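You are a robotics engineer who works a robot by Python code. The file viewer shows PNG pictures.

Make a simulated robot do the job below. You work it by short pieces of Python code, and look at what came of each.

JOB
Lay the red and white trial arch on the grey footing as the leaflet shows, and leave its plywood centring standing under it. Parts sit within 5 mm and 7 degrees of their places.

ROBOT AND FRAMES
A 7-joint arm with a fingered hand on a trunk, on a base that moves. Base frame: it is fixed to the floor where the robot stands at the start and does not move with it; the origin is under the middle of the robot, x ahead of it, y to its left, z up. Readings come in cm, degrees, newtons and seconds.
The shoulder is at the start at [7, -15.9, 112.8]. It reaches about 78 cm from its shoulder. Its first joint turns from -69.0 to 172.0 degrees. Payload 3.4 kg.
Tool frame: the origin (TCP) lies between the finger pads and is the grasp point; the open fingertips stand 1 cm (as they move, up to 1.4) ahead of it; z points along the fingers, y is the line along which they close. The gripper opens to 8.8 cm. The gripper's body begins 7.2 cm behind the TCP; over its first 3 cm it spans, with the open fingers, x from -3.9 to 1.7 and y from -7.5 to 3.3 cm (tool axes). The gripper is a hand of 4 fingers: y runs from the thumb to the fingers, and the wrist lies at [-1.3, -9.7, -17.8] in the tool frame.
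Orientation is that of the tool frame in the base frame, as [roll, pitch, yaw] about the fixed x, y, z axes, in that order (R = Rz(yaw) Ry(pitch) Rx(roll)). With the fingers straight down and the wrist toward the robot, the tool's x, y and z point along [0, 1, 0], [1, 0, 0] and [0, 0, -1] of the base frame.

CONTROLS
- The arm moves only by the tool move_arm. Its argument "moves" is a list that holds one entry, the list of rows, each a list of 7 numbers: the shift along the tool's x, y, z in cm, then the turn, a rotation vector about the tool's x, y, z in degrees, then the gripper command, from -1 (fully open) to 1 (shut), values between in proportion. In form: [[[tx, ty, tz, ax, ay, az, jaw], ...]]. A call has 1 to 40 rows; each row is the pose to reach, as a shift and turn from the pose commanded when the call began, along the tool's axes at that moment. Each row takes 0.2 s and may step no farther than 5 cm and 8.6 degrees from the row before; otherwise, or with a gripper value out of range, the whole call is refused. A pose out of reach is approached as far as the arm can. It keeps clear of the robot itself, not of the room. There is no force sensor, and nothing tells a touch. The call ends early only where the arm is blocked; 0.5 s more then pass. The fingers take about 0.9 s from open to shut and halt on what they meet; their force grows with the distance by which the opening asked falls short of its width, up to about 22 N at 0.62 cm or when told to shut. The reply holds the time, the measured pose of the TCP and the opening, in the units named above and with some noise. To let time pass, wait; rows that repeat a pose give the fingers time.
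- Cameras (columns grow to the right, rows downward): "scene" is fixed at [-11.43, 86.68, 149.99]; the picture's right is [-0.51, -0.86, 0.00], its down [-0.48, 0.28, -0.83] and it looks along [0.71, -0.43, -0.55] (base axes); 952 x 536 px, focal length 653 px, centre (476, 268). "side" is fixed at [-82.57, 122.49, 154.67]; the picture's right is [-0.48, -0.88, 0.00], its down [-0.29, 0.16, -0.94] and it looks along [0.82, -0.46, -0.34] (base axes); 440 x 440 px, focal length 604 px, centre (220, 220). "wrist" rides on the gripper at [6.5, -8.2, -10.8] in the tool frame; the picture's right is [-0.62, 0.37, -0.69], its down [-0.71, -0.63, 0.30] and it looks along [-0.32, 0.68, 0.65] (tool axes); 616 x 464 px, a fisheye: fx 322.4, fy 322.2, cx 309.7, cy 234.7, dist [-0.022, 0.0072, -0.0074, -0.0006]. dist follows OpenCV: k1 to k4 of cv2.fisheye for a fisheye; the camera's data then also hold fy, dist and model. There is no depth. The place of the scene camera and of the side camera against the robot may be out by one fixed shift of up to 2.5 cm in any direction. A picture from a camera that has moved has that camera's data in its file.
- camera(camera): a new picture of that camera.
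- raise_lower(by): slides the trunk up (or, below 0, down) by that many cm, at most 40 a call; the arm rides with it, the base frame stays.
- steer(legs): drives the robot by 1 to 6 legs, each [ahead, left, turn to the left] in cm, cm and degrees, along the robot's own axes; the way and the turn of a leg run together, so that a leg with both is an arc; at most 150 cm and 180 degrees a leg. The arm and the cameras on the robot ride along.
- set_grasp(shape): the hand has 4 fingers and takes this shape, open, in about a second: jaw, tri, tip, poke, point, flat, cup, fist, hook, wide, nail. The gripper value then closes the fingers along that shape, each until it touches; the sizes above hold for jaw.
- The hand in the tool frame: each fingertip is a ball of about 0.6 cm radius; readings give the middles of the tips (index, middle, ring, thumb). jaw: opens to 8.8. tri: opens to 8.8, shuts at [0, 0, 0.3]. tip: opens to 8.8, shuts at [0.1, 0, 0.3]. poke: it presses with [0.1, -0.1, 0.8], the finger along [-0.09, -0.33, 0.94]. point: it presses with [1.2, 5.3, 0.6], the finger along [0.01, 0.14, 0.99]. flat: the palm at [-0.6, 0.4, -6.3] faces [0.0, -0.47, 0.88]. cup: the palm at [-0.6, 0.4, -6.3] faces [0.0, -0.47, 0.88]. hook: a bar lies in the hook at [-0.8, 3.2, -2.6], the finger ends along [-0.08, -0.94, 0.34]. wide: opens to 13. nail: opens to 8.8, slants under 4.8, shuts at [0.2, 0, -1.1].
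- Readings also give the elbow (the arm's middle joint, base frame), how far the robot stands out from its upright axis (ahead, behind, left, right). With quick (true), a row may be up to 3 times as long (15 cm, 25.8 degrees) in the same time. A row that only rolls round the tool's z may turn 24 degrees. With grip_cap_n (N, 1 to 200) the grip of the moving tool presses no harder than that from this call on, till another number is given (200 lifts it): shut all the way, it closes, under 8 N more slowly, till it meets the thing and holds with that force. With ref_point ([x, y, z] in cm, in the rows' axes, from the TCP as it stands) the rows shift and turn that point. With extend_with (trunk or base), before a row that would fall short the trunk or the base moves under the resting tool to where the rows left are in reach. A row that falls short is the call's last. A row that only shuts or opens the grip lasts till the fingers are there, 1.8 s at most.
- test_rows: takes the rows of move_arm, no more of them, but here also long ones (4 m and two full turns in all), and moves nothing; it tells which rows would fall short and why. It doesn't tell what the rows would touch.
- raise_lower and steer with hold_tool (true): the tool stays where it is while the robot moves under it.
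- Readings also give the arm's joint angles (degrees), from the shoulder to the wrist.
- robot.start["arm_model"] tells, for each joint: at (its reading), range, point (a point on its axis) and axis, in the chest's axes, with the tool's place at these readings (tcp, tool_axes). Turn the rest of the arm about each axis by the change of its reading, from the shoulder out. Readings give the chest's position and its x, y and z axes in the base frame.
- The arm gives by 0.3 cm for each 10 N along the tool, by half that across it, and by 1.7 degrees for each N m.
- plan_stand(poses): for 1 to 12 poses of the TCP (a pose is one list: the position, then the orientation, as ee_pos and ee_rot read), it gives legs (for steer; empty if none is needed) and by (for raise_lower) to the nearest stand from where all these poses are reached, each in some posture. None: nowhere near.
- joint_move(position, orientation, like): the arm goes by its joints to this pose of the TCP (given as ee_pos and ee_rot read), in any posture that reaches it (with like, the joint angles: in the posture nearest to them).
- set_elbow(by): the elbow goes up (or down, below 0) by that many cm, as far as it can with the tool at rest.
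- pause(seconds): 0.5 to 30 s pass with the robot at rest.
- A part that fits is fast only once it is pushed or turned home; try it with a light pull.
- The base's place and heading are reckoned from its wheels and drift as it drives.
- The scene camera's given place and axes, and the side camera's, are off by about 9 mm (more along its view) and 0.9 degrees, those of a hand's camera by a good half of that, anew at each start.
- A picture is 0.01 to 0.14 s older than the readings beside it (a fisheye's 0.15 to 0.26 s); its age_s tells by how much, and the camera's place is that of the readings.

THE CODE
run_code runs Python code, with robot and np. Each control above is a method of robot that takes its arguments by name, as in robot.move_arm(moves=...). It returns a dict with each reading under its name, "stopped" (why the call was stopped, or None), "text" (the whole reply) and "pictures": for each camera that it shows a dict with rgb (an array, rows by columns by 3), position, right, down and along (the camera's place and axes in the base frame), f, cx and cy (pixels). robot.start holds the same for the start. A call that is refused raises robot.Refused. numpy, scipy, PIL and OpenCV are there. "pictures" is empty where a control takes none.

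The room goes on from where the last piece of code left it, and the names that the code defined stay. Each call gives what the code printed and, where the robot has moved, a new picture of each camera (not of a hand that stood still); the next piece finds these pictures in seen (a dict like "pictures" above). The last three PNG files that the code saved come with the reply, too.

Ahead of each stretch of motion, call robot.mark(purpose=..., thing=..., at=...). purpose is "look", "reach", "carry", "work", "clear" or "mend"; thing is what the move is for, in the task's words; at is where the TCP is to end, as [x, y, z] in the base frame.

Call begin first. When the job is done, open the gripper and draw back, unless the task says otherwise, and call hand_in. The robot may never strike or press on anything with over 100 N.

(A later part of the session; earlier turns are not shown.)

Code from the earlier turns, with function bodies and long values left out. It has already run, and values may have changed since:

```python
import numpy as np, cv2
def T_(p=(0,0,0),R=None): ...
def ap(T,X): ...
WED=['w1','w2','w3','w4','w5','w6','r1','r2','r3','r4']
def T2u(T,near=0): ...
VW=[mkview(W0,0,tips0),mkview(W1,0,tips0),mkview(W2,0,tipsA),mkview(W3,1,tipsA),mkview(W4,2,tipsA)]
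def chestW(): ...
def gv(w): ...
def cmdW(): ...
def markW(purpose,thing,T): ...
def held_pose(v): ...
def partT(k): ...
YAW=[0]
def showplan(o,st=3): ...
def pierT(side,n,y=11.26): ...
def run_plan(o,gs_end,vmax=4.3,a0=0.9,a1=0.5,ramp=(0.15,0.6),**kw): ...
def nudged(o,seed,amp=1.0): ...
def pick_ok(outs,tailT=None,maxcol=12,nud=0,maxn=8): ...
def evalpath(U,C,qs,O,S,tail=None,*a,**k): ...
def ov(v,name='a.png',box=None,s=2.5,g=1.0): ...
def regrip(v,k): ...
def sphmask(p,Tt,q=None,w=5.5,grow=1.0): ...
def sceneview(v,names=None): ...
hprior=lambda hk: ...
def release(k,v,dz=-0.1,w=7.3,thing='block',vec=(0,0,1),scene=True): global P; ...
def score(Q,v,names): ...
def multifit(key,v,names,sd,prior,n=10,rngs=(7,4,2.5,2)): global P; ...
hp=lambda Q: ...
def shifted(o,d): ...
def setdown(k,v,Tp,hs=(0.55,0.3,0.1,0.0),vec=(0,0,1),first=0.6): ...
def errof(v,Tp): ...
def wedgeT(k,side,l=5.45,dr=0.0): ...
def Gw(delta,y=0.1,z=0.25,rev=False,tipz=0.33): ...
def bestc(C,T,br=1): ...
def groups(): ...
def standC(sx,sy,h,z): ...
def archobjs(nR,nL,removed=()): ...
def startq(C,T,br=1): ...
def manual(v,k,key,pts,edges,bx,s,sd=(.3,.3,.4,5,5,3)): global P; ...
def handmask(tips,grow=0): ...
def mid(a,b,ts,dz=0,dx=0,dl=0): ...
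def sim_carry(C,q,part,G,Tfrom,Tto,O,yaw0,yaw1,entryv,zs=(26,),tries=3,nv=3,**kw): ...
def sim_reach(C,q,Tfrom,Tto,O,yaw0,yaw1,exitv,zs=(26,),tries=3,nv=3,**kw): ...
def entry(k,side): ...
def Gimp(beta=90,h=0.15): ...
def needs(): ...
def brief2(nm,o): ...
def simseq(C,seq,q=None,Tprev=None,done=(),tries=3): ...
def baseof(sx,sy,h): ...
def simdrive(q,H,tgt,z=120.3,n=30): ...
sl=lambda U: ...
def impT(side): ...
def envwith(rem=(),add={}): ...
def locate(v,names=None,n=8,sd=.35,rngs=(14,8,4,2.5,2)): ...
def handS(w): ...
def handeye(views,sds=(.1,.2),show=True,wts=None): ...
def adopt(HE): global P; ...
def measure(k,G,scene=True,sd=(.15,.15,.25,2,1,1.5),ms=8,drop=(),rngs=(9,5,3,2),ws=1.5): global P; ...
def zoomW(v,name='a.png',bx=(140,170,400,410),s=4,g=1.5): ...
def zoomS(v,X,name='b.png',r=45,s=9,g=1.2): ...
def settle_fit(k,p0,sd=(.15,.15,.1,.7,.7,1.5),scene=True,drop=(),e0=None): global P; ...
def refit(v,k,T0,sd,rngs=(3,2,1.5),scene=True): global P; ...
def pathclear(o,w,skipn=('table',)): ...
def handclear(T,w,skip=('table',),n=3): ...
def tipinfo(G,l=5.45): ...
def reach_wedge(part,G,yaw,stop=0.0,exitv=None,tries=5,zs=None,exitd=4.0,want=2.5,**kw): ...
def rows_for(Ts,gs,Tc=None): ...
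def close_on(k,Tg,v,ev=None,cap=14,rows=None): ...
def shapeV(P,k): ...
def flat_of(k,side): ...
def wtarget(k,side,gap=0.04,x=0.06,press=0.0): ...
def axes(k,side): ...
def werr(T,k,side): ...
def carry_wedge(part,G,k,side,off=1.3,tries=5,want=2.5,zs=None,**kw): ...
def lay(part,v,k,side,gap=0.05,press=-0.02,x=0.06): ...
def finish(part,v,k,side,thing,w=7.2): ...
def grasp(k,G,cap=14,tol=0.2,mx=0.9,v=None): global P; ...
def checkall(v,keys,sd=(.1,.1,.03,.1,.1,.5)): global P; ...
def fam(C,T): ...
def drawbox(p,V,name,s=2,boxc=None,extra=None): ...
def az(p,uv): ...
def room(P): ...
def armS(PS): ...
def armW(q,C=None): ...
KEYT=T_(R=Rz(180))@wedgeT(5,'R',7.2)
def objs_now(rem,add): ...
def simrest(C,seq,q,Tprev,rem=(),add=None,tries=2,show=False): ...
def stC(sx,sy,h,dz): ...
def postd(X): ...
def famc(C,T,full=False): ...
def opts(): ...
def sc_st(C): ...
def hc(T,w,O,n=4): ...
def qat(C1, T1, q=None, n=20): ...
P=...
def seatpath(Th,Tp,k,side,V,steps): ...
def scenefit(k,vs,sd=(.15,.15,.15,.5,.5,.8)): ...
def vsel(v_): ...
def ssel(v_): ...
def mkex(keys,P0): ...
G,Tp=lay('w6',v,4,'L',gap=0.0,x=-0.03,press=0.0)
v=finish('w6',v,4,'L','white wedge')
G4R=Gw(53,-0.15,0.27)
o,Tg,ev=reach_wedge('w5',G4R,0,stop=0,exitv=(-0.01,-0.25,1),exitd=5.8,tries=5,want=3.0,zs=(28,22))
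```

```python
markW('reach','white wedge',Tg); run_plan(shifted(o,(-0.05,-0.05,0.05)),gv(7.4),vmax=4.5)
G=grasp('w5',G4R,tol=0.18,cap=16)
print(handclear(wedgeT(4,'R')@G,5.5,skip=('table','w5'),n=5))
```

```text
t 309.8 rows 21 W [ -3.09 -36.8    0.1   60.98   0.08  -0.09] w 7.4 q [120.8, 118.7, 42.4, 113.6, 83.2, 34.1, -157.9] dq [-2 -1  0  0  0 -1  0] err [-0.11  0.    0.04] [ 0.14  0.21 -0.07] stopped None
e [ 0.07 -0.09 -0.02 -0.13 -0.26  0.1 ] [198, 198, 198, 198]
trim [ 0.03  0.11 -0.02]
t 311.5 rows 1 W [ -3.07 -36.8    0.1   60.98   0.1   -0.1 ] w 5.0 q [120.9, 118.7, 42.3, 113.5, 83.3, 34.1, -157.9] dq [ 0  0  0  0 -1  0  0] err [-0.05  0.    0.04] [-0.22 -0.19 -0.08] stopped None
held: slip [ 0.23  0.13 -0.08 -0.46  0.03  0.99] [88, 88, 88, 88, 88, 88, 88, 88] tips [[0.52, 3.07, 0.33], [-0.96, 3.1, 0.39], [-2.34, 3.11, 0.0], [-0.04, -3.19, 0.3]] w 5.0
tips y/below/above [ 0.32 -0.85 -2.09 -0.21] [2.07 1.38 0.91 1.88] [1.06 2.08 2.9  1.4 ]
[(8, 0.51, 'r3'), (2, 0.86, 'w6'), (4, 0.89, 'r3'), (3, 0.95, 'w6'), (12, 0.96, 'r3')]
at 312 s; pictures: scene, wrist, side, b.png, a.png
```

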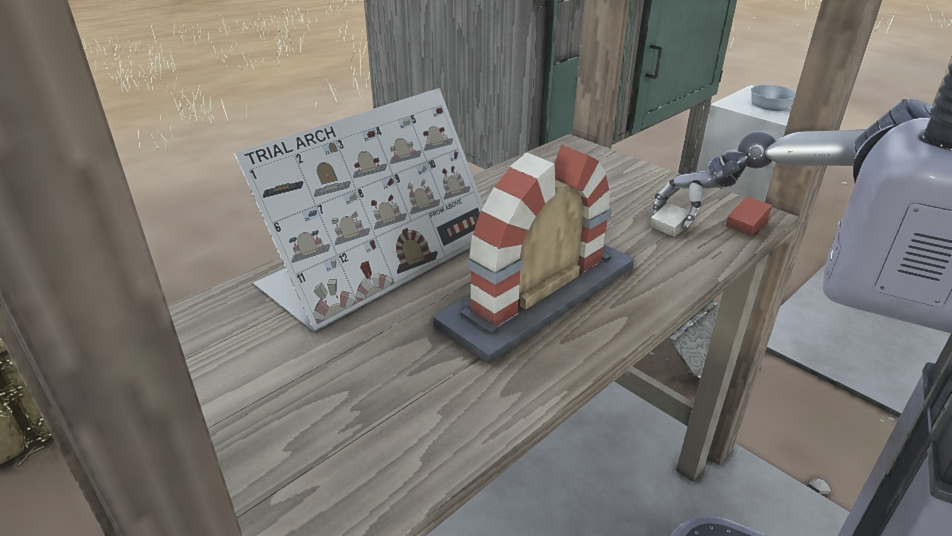

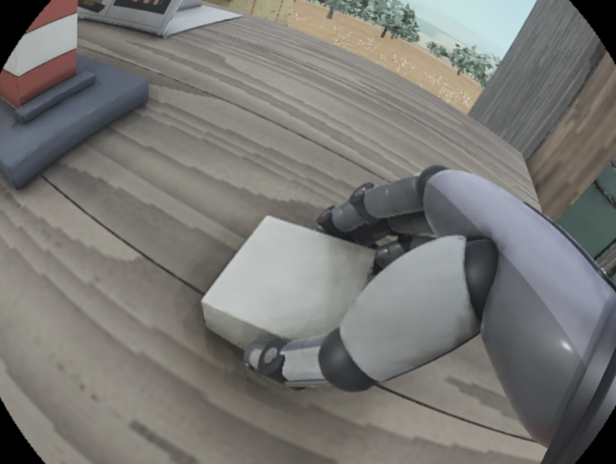

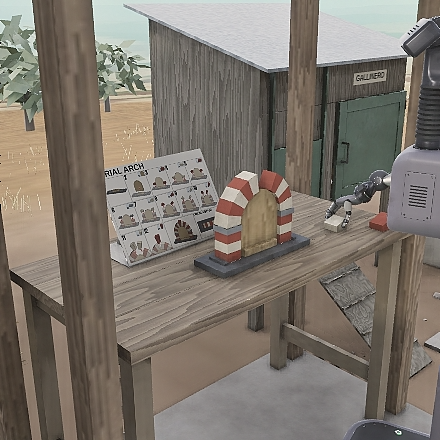

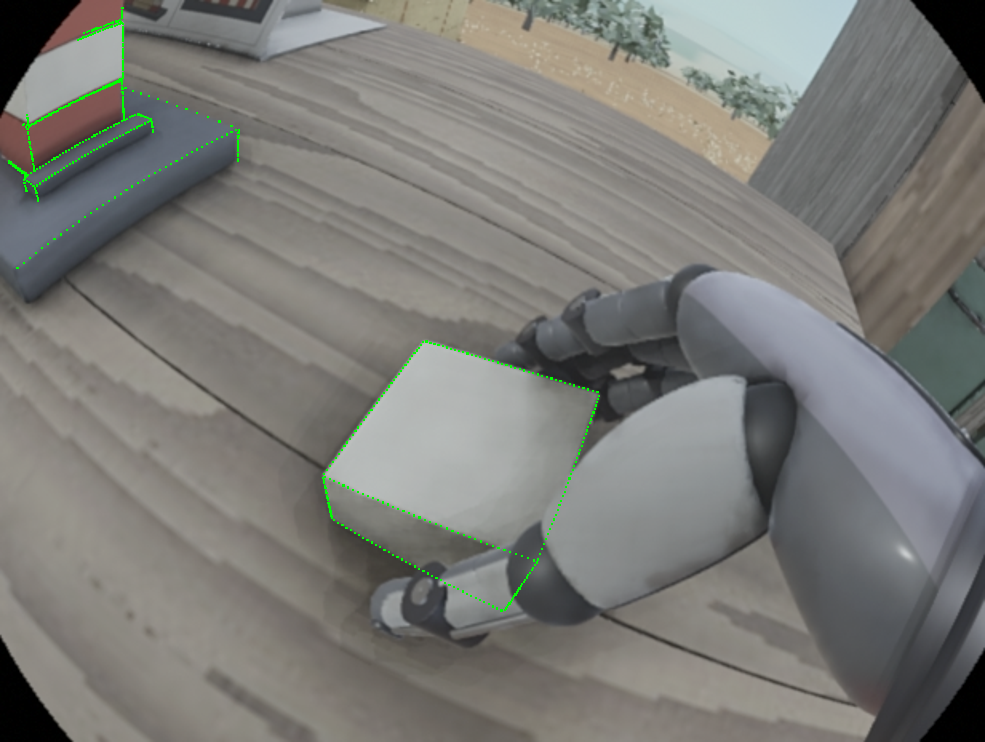

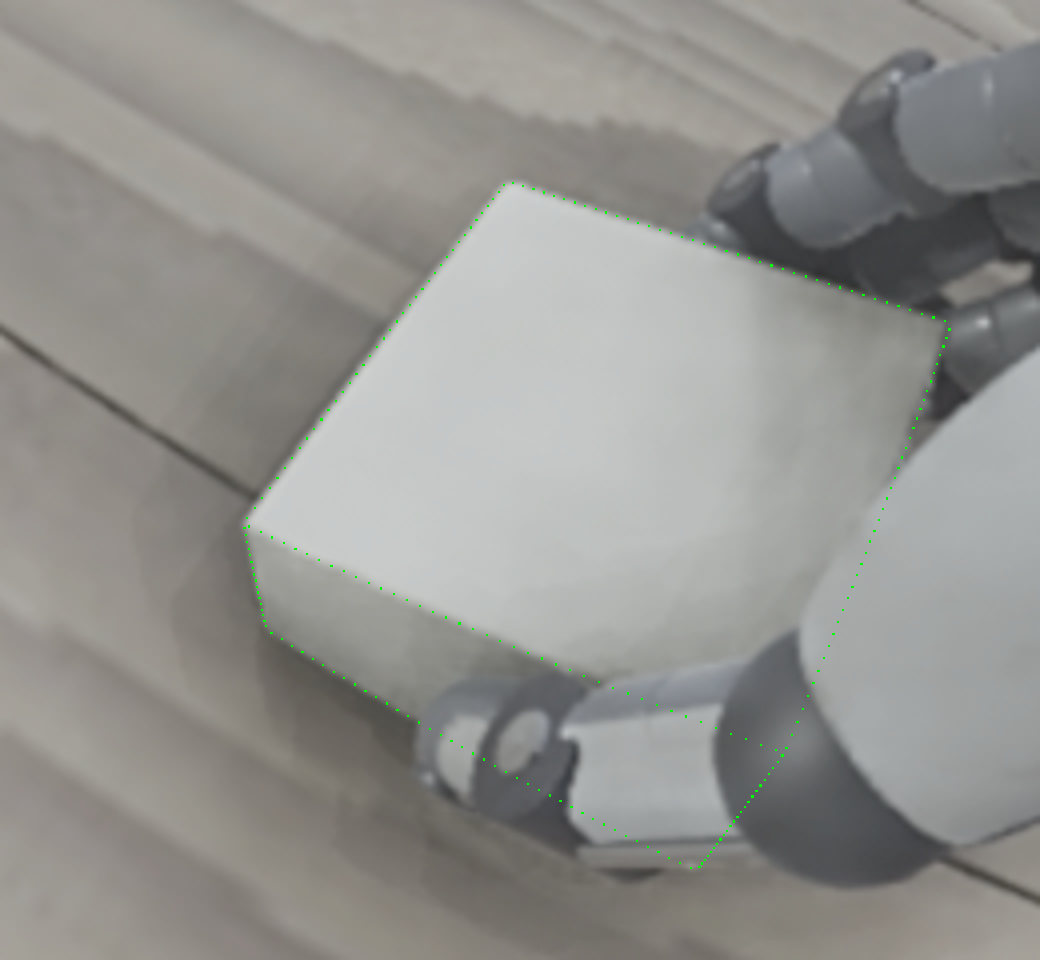

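```python
_entry0=entry
def entry(k,side):
    if (k,side)==(4,'R'): e=np.array([0,0.2,1.]); return e/np.linalg.norm(e)
    return _entry0(k,side)
o,Tp=carry_wedge('w5',G,4,'R',off=2.5,want=2.8,tries=5,zs=(22,29))
if o is not None: showplan(o,2); print(np.round(o['d'],1),o['da'].min())
```

```text
w5        cost-L   30 L  68 col 0.0 arm 5.3 body 12.8 margin 14 maxdq 5 [ 127    4   54   84   90   94 -109] yaw 0
w5        cost-L   31 L  68 col 0.0 arm 5.3 body 12.8 margin 14 maxdq 5 [ 127    5   54   84   90   94 -109] yaw 0
w5        cost-L   32 L  67 col 0.0 arm 5.3 body 12.9 margin 14 maxdq 5 [ 127    5   55   84   89   94 -109] yaw 0
w5        cost-L   32 L  68 col 0.0 arm 5.4 body 12.8 margin 14 maxdq 6 [ 127    5   54   84   90   94 -109] yaw 0
w5        cost-L   33 L  68 col 0.0 arm 5.4 body 12.9 margin 14 maxdq 6 [ 127    5   55   84   90   94 -109] yaw 0
cost 98 L 68 {'col': 0.0, 'arm': 0.0, 'body': 0.0, 'err': 0.0, 'lim': 4.4, 'end': 4.6, 'jv': 7.4, 'bend': 8.3, 'lean': 0.0} margin 14 arm 5.3 body 12.8 qend [ 127    4   54   84   90   94 -109]
[ -3.1 -36.7   0.2  61.2  -0.   -0. ] -0.2 [ 120  118   42  113   83   33 -157]
[ -2.6 -35.9   4.8  62.2   0.2  -0.4] 4.0 [ 119  117   51  118   81   41 -151]
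[ -1.1 -33.1   7.9  66.    1.2  -1.7] 4.0 [ 120  109   54  120   76   47 -140]
[  0.6 -30.2  10.7  69.9   2.2  -3.1] 4.0 [ 122  100   56  120   75   53 -132]
[  2.2 -27.2  13.5  74.    3.2  -4.5] 4.0 [ 123   89   57  117   76   58 -127]
[  3.5 -24.2  16.2  78.4   3.9  -5.6] 4.0 [ 125   79   59  114   79   63 -123]
[  4.3 -21.1  19.   83.4   4.3  -6.3] 4.0 [ 126   68   60  110   81   68 -121]
[  4.5 -18.1  21.6  88.8   4.4  -6.6] 4.0 [ 127   59   62  106   83   73 -119]
[  4.2 -15.2  24.1  94.5   4.   -6.4] 3.3 [ 129   49   63  102   85   79 -117]
[  3.4 -12.4  26.4 100.5   3.4  -5.9] 2.9 [ 130   41   64   98   87   84 -116]
[  2.5  -9.5  28.4 106.7   2.6  -5.2] 3.0 [ 131   31   65   93   89   90 -116]
[  1.6  -6.7  29.8 113.3   1.8  -4.3] 2.8 [ 131   22   65   87   90   95 -117]
[  0.8  -4.   29.5 120.3   0.9  -2.9] 2.8 [ 131   12   62   81   91   98 -117]
[  0.3  -2.   26.9 126.6   0.   -1.3] 2.5 [ 129    4   58   78   91   98 -115]
[  0.3  -2.4  24.4 126.7   0.   -1.3] 1.5 [ 128    4   56   81   91   96 -112]
[-0.2  2.3  4.   4.   4.   4.   4.   4.   4.   4.   4.   4.   4.   4.   4.   3.7  3.3  3.   2.9  2.9  3.   2.9  2.8  2.9  2.8  2.9  2.5  1.5] 5.3347387
at 312 s; pictures: scene, wrist, side
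```

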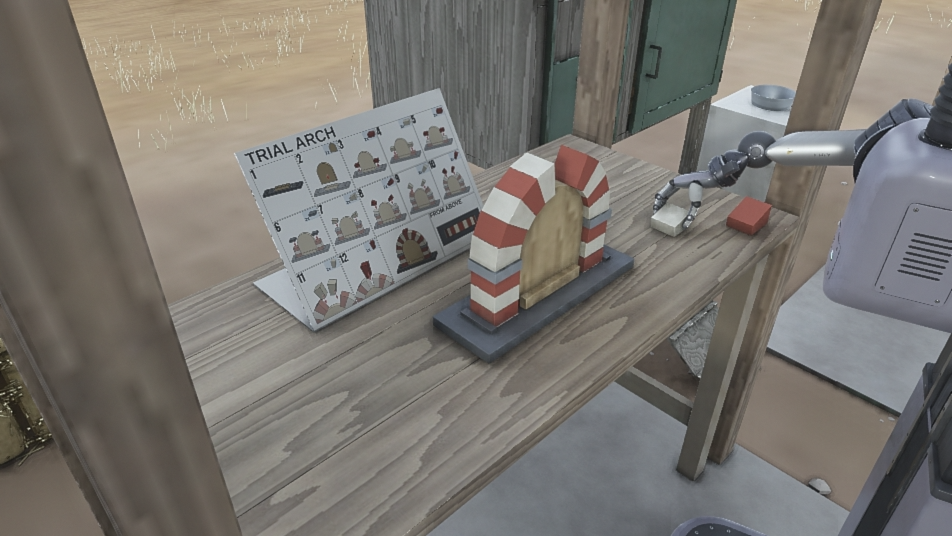

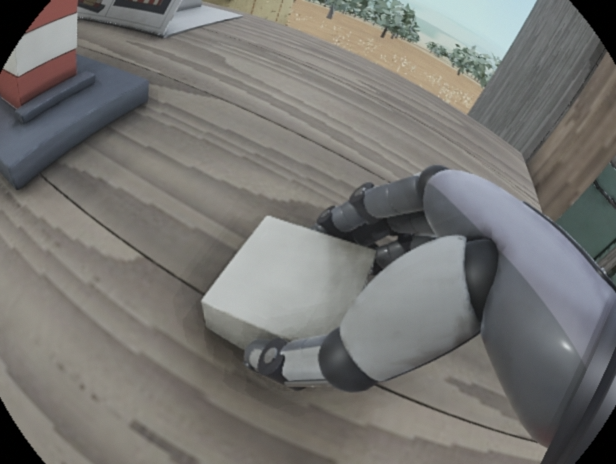

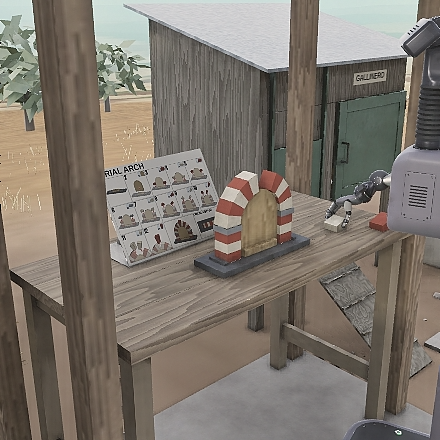

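```python
markW('carry','white wedge',Tp@G); run_plan(o,None,vmax=4.0,a0=0.6,a1=0.45)
v=measure('w5',G,sd=(.15,.2,.25,3,1,1.5)); print(werr(held_pose(v),4,'R')); print('tips',*tipinfo(regrip(v,'w5'))); zoomW(v); zoomS(v,Tp[:3,3])
```

```text
t 317.2 rows 22 W [  0.32  -2.47  24.43 126.39   0.4   -1.24] w 4.77 q [127.3, 6.5, 59.4, 83.1, 88.6, 98.6, -112.3] dq [-2  2  4  1 -3  3  0] err [-0.05  0.04  0.02] [-0.24  0.31 -0.3 ] stopped None
wrist [  0.16  -2.73  23.95 -73.69  -0.52  -0.7 ] e [-0.05 -0.14  0.01  0.    0.   -0.16] slip [ 0.03  0.03 -0.    0.27 -0.39  1.01] [53, 53, 53, 53, 53, 52, 45, 39] [812, 812, 812, 812, 811]
fit [(1339, 0.24), (76, 0.16), (29, 0.42)]
both  [  0.16  -2.72  23.95 -73.76  -0.56  -0.68] sd [0.02 0.02 0.03 0.62 0.2  0.38]
off bed 1.49, off centring 2.22, x 0.16, rot [-0.1 -0.8 -0.2], from nominal [0.16 0.41 2.47]
tips [ 0.41 -0.76 -1.99 -0.23] [2.07 1.37 0.9  1.86] [1.03 2.06 2.89 1.42]
at 317 s; pictures: scene, wrist, side, a.png, b.png
```

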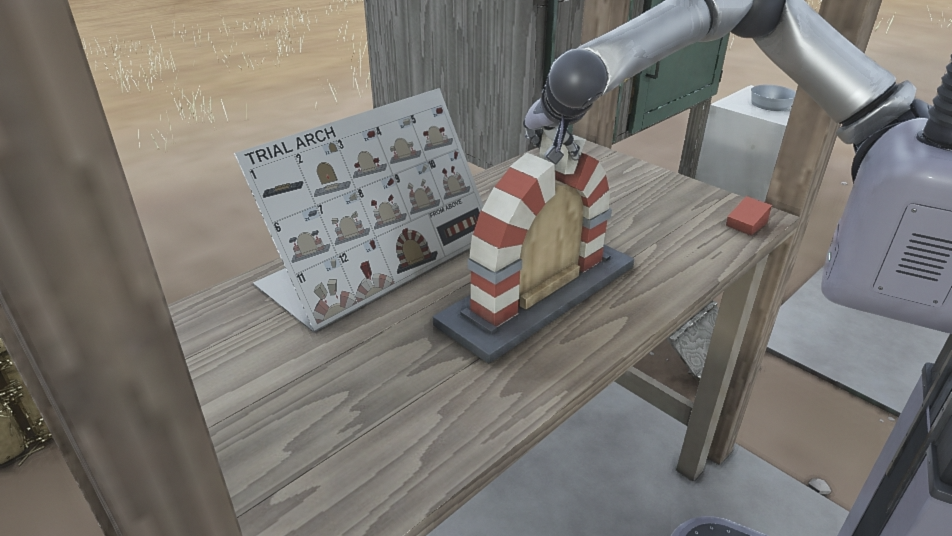

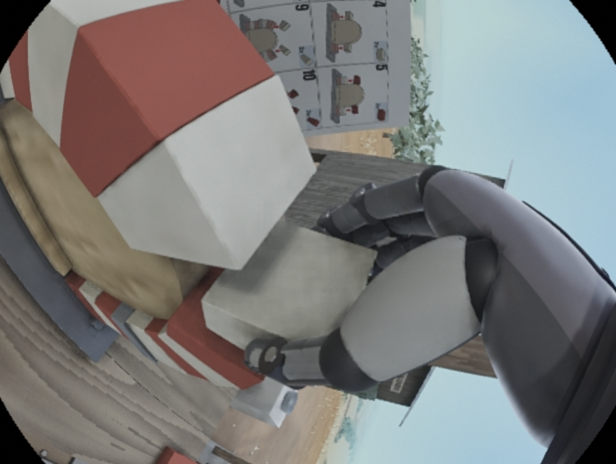

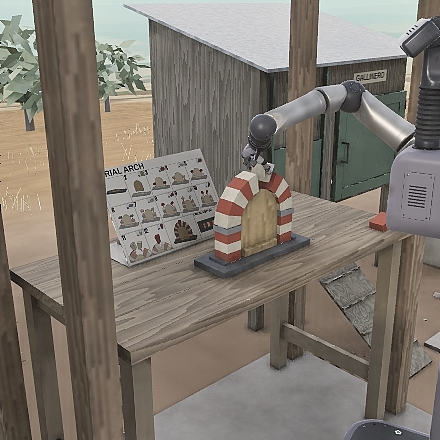

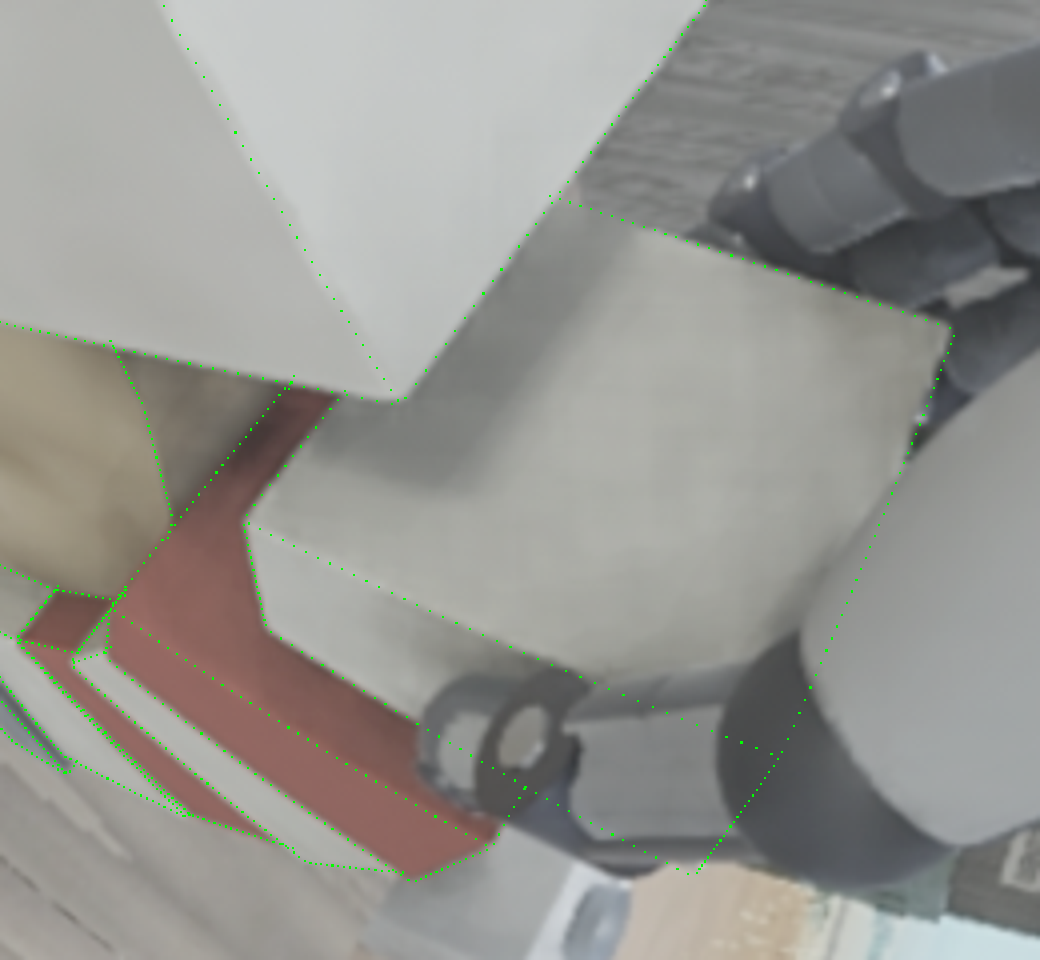

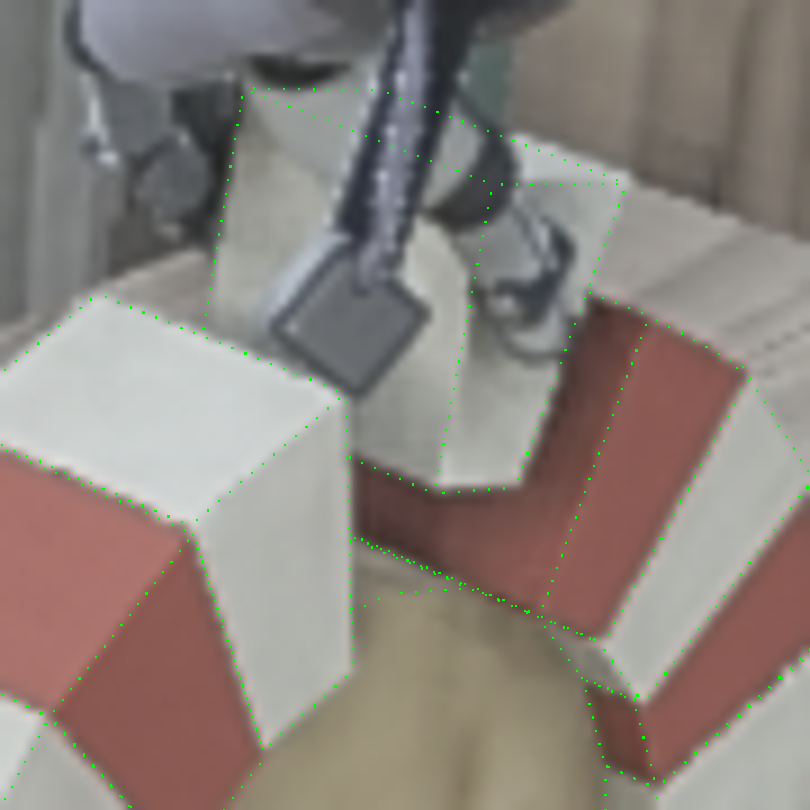

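```python
Gx=regrip(v,'w5'); print(handclear(wtarget(4,'R',0,-0.08,0)@Gx,5.5,skip=('table','w5'),n=5))
G,Tp=lay('w5',v,4,'R',gap=0.0,x=-0.08,press=0.0)
v=measure('w5',G,sd=(.08,.08,.1,1.2,.8,1),ms=3,rngs=(4,2.5,2)); print(werr(held_pose(v),4,'R')); zoomW(v); zoomS(v,Tp[:3,3])
```

```text
[(8, 0.46, 'r3'), (4, 0.8, 'r3'), (12, 0.86, 'r3'), (2, 0.89, 'w6'), (3, 0.91, 'w6')]
t 319.1 rows 6 W [  0.11  -2.94  22.02 126.38   0.39  -2.25] w 4.77 q [125.7, 7.5, 58.3, 86.0, 88.0, 97.1, -109.5] dq [-1  1  2  0 -2  2  0] err [-0.12 -0.06 -0.07] [ 0.25 -0.01  0.14] stopped None
wrist [ -0.13  -3.29  21.63 -73.43   0.04   0.61] e [-0.01  0.04 -0.01  0.05  0.11  0.04] slip [-0.02 -0.01 -0.01 -0.25  0.51 -0.53] [49, 49, 49] [761, 761, 761, 761, 761]
fit [(1301, 0.29), (66, 0.15), (23, 0.1)]
both  [ -0.13  -3.3   21.62 -73.41   0.03   0.52] sd [0.02 0.02 0.04 0.54 0.21 0.3 ]
off bed -0.00, off centring 0.15, x -0.13, rot [0.2 0.3 0.4], from nominal [-0.13 -0.17  0.14]
at 319 s; pictures: scene, wrist, side, a.png, b.png
```

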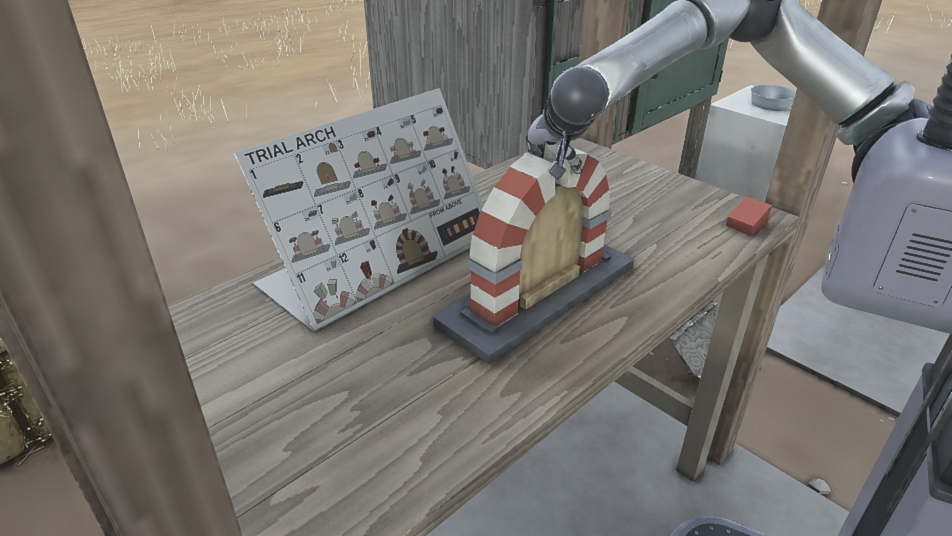

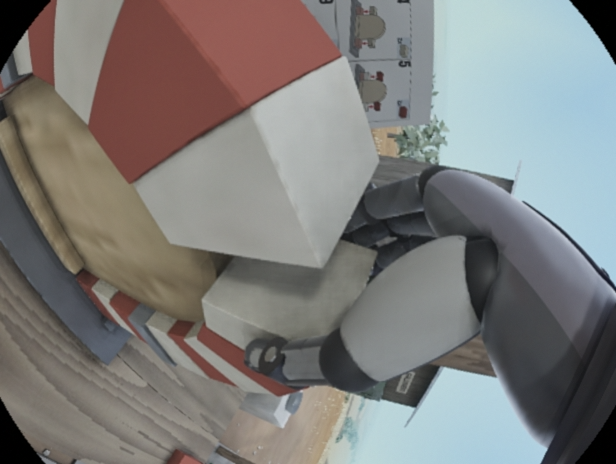

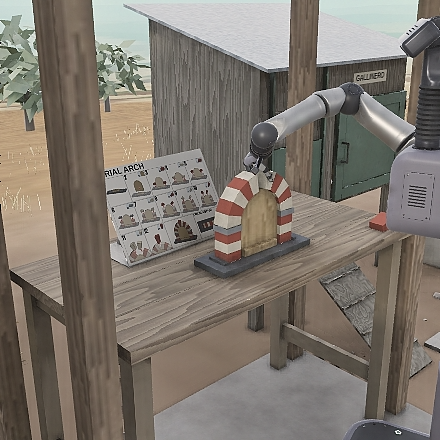

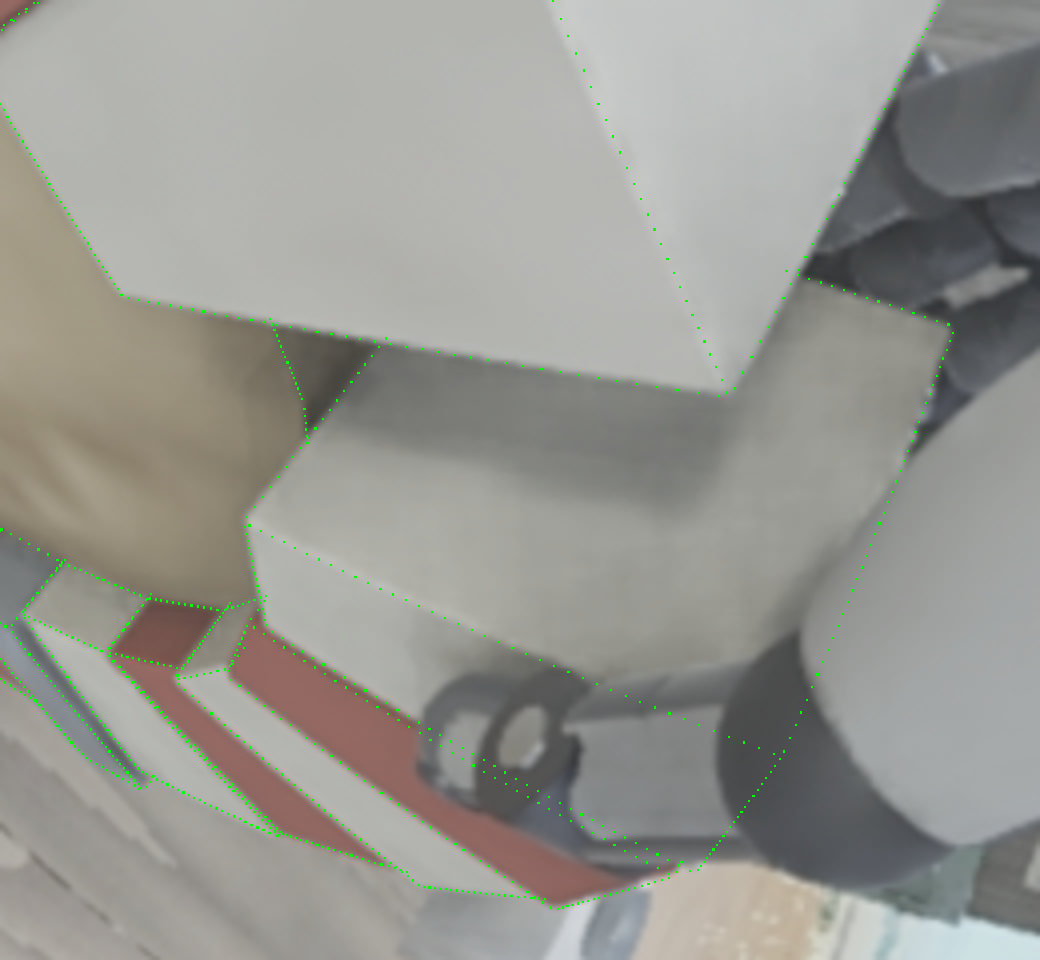

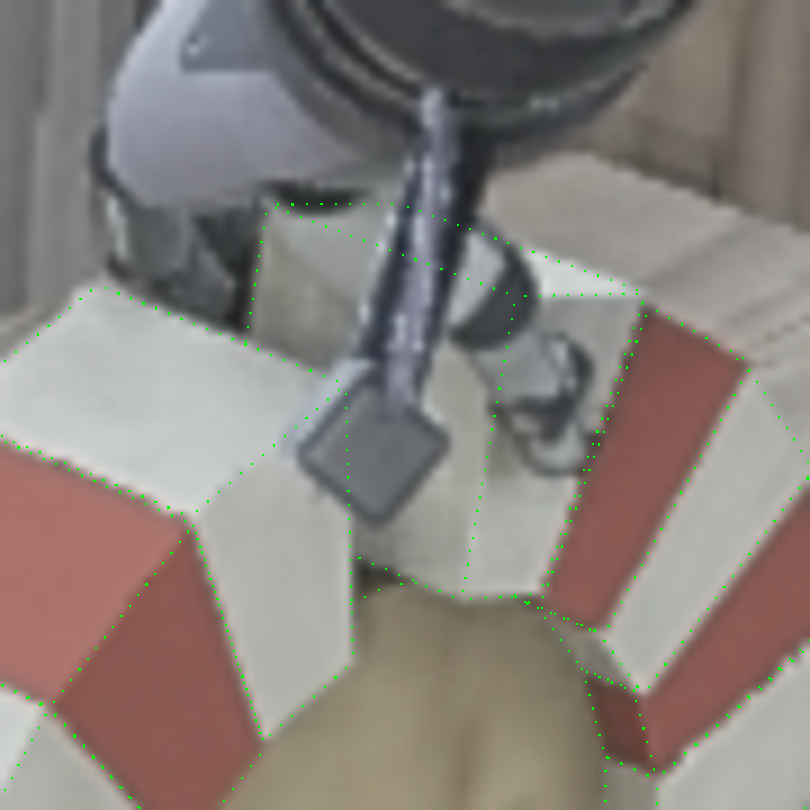

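```python
v=finish('w5',v,4,'R','white wedge'); checkall(v,['w5','w6','r4','r3','cen'],sd=(.15,.15,.15,.3,.3,.8))
VL=ap(partT('w6'),shapeV(P,'w6')); VR=ap(partT('w5'),shapeV(P,'w5')); print(np.round(VL,2)); print(np.round(VR,2)); print(np.round(ap(KEYT,shapeV(P,'key')),2)); print(np.round(ap(partT('cen'),shapeV(P,'cen'))[5:10],2))
```

```text
t 320.3 rows 1 W [  0.    -2.91  22.   126.37   0.45  -1.98] w 7.3 q [125.6, 7.5, 58.3, 86.1, 87.9, 97.0, -109.4] dq [0 0 0 0 0 0 0] err [ 0.06 -0.09  0.01] [-0.13  0.02  0.09] stopped None
fit [(1307, 0.32), (82, 0.2), (17, 0.21)]
placed w5 [ -0.16  -3.32  21.44 -73.8    0.15   0.21] moved [-0.39 -0.09 -0.29] [-0.03 -0.01 -0.18] e [ 0.01  0.    0.11 -0.   -0.08 -0.13]
tool [  0.07  -2.99  21.95 126.41   0.48  -2.13]
free : off bed -0.09, off centring -0.02, x -0.16, rot [-0.2  0.2  0.1], from nominal [-0.16 -0.18 -0.05]
fit [(1265, 0.31), (81, 0.21), (17, 0.25)]
tied : off bed -0.01, off centring 0.01, x -0.19, rot [0.  0.1 0.1], from nominal [-0.19 -0.11  0.01]
{'w5': array([-0.01,  0.02,  0.01]), 'w6': array([ 0.  ,  0.  , -0.01]), 'r4': array([-0.  ,  0.01, -0.01]), 'r3': array([0.  , 0.04, 0.01]), 'cen': array([-0.03, -0.  , -0.07])}
[[ 2.61  5.94 23.49]
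 [ 2.62  3.66 18.54]
 [ 2.61  1.38 19.22]
 [ 2.61  2.17 24.61]
 [-2.85  5.94 23.48]
 [-2.84  3.67 18.53]
 [-2.84  1.38 19.21]
 [-2.85  2.17 24.6 ]]
[[-2.91 -5.9  23.54]
 [-2.93 -3.63 18.58]
 [-2.93 -1.35 19.25]
 [-2.92 -2.13 24.65]
 [ 2.55 -5.89 23.53]
 [ 2.53 -3.63 18.57]
 [ 2.53 -1.34 19.24]
 [ 2.54 -2.12 24.64]]
[[ 2.75  2.26 26.41]
 [ 2.75  1.22 19.21]
 [ 2.75 -1.22 19.21]
 [ 2.75 -2.26 26.41]
 [-2.75  2.26 26.41]
 [-2.75  1.22 19.21]
 [-2.75 -1.22 19.21]
 [-2.75 -2.26 26.41]]
[[-1.46  5.6  17.25]
 [-1.48  3.58 18.57]
 [-1.5   1.27 19.28]
 [-1.51 -1.15 19.29]
 [-1.53 -3.46 18.59]]
at 320 s; pictures: scene, wrist, side, a.png, b.png
```

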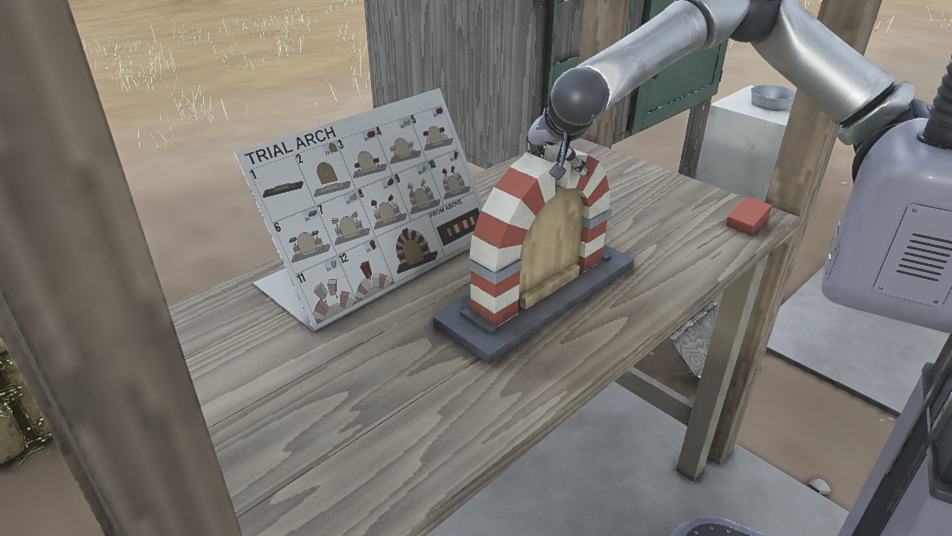

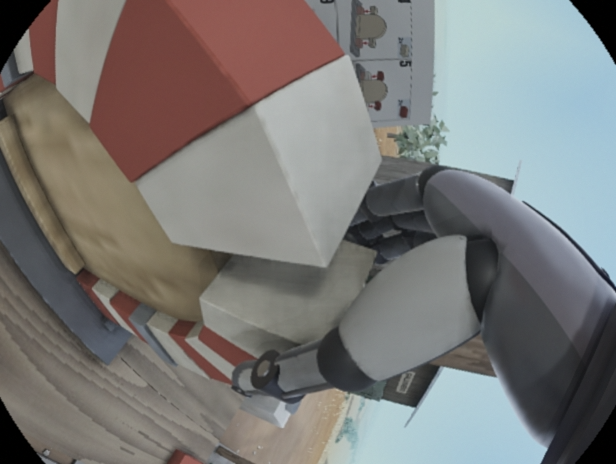

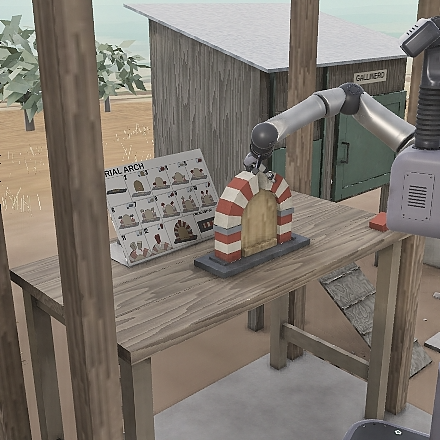

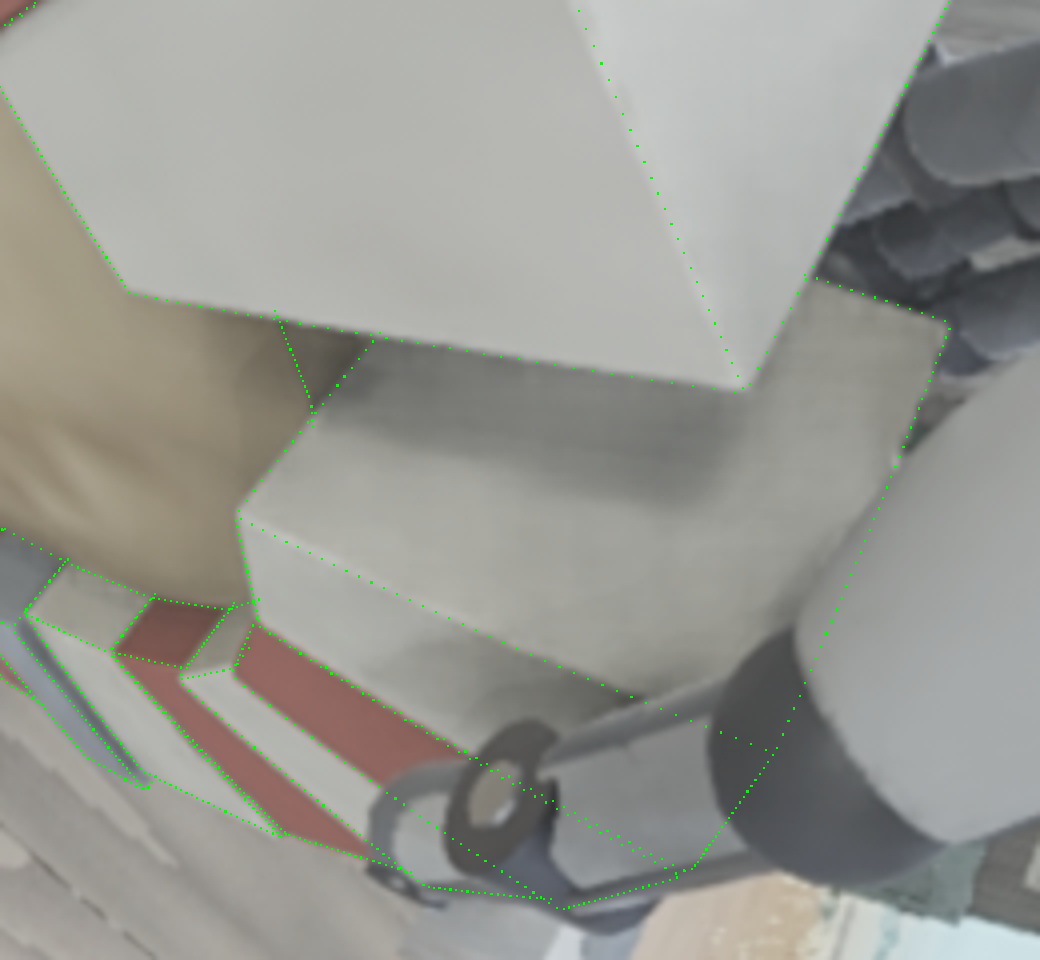

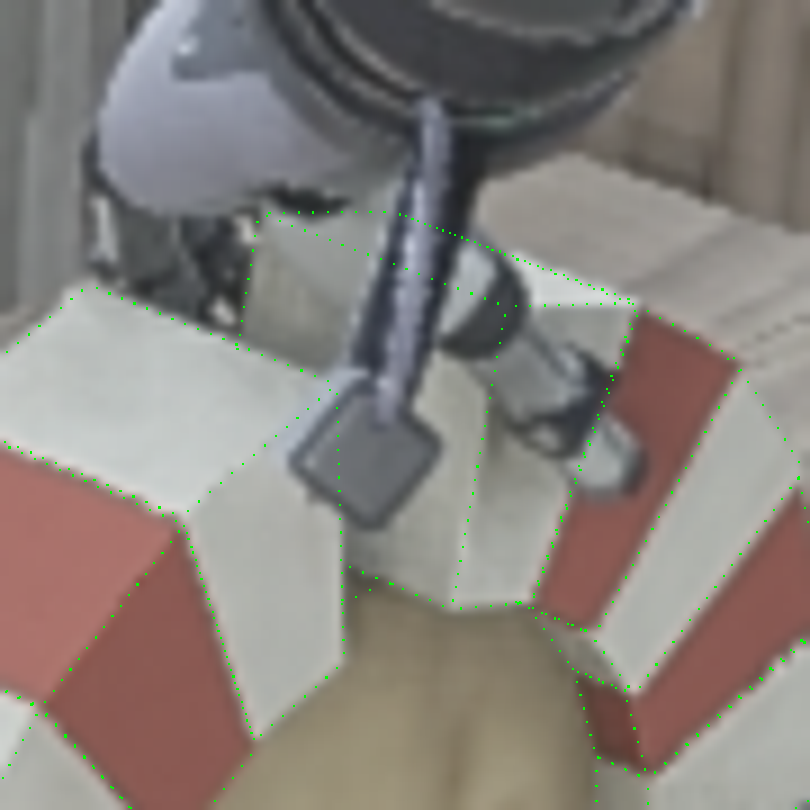

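```python
for x_ in VW:
    if x_['held'] and x_['held'][0] in WED and 'vo' in x_: print(x_['ek'],x_['held'][0],tipinfo(regrip(x_,x_['held'][0]))[2])
KP=T_((-0.03,0.02,0.07))@KEYT
Oall=objs_now(['key','table'],{})
for d in (54,58,62,66):
    for y in (-1.3,-1.7,-2.1):
        zs_=np.linspace(-1.2,0.3,61); z=zs_[np.argmin([abs(tipinfo(Gw(d,y,z_,rev=True),7.2)[2][2]-0.65) for z_ in zs_])]
        G_=Gw(d,y,z,rev=True); Tg=partT('key')@G_; Tq=KP@G_
        print(d,y,round(z,2),'below',tipinfo(G_,7.2)[1],'pick',hc(Tg,7.4,Oall,1),famc(chestW(),Tg,True)[3],'place',hc(Tq,5.5,Oall,7))
```

```text
e59 w3 [2.18 1.52 0.69 1.87]
e60 w3 [2.17 1.49 0.65 1.89]
e64 w2 [1.79 2.1  2.19 1.84]
e65 w2 [1.77 2.07 2.14 1.77]
e69 r1 [1.12 1.77 2.21 1.29]
e70 r1 [1.11 1.76 2.18 1.29]
e74 r2 [2.25 1.44 0.49 1.8 ]
e75 r2 [2.31 1.48 0.51 1.87]
e79 w4 [2.62 1.68 0.63 2.17]
e80 w4 [2.64 1.7  0.64 2.29]
e84 w1 [1.43 2.31 2.97 1.68]
e85 w1 [1.47 2.34 3.01 1.72]
e91 r3 [0.51 0.63 0.54 0.56]
e92 r3 [0.5  0.63 0.53 0.53]
e96 r4 [2.48 1.55 0.49 2.02]
e97 r4 [2.51 1.59 0.54 2.04]
e101 w6 [2.69 1.66 0.53 2.27]
e102 w6 [2.72 1.69 0.56 2.3 ]
e106 w5 [1.03 2.06 2.89 1.42]
e107 w5 [1.06 2.09 2.91 1.4 ]
54 -1.3 -0.57 below [1.14 1.84 2.69 1.37] pick [(18, 2.9, 'postNR')] 1.8 place [(10, -0.1, 'w5'), (9, -0.1, 'w5'), (5, -0.0, 'w5'), (0, 0.6, 'w6'), (13, 0.6, 'w5'), (12, 0.7, 'w6'), (8, 0.7, 'w5')]
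54 -1.7 -0.52 below [1.24 1.94 2.8  1.48] pick [(18, 2.6, 'postNR')] 1.5 place [(9, -0.1, 'w5'), (5, 0.1, 'w5'), (10, 0.2, 'w5'), (0, 0.6, 'w6'), (13, 0.7, 'w5'), (8, 0.8, 'w5'), (12, 0.8, 'w6')]
54 -2.1 -0.45 below [1.38 2.08 2.93 1.61] pick [(18, 2.3, 'postNR')] 1.3 place [(9, -0.1, 'w5'), (5, 0.2, 'w5'), (10, 0.6, 'w5'), (8, 0.7, 'w5'), (0, 0.8, 'w6'), (13, 0.8, 'w5'), (12, 0.9, 'w6')]
58 -1.3 -0.47 below [1.27 1.88 2.65 1.47] pick [(19, 3.5, 'postNR')] 2.2 place [(10, -0.3, 'w5'), (9, -0.1, 'w5'), (5, -0.1, 'w5'), (13, 0.4, 'w5'), (6, 0.6, 'w5'), (0, 0.7, 'w6'), (12, 0.8, 'w6')]
58 -1.7 -0.4 below [1.4  2.01 2.79 1.6 ] pick [(18, 3.3, 'postNR')] 2.0 place [(9, -0.1, 'w5'), (10, -0.0, 'w5'), (5, -0.0, 'w5'), (13, 0.5, 'w5'), (8, 0.8, 'w5'), (0, 0.8, 'w6'), (12, 0.9, 'w6')]
58 -2.1 -0.35 below [1.51 2.12 2.89 1.71] pick [(18, 3.0, 'postNR')] 2.1 place [(9, -0.1, 'w5'), (5, 0.1, 'w5'), (10, 0.3, 'w5'), (13, 0.7, 'w5'), (8, 0.8, 'w5'), (0, 0.9, 'w6'), (12, 1.0, 'w6')]
62 -1.3 -0.35 below [1.43 1.94 2.63 1.6 ] pick [(0, 4.0, 'postFR')] 3.2 place [(10, -0.4, 'w5'), (5, -0.1, 'w5'), (9, -0.1, 'w5'), (13, 0.3, 'w5'), (6, 0.4, 'w5'), (1, 0.6, 'w5'), (11, 0.7, 'w5')]
62 -1.7 -0.3 below [1.53 2.05 2.74 1.71] pick [(19, 3.9, 'postNR')] 2.9 place [(10, -0.2, 'w5'), (9, -0.1, 'w5'), (5, -0.1, 'w5'), (13, 0.4, 'w5'), (6, 0.8, 'w5'), (8, 0.8, 'w5'), (1, 0.8, 'w5')]
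62 -2.1 -0.22 below [1.67 2.18 2.87 1.84] pick [(18, 3.7, 'postNR')] 2.6 place [(9, -0.1, 'w5'), (10, 0.0, 'w5'), (5, 0.1, 'w5'), (13, 0.5, 'w5'), (8, 0.8, 'w5'), (0, 1.0, 'w6'), (12, 1.1, 'w6')]
66 -1.3 -0.22 below [1.59 2.   2.61 1.72] pick [(0, 4.0, 'postFR')] 4.2 place [(10, -0.4, 'w5'), (5, -0.1, 'w5'), (9, -0.1, 'w5'), (13, 0.1, 'w5'), (6, 0.2, 'w5'), (1, 0.4, 'w5'), (11, 0.4, 'r3')]
66 -1.7 -0.17 below [1.69 2.11 2.72 1.83] pick [(0, 4.0, 'postFR')] 3.9 place [(10, -0.4, 'w5'), (5, -0.1, 'w5'), (9, -0.1, 'w5'), (13, 0.2, 'w5'), (6, 0.5, 'w5'), (1, 0.7, 'w5'), (11, 0.8, 'w5')]
66 -2.1 -0.1 below [1.83 2.24 2.85 1.96] pick [(0, 4.0, 'postFR')] 3.6 place [(10, -0.2, 'w5'), (9, -0.1, 'w5'), (5, 0.0, 'w5'), (13, 0.4, 'w5'), (8, 0.8, 'w5'), (6, 0.9, 'w5'), (1, 1.0, 'w5')]
at 320 s; pictures: none, as the robot has not moved
```

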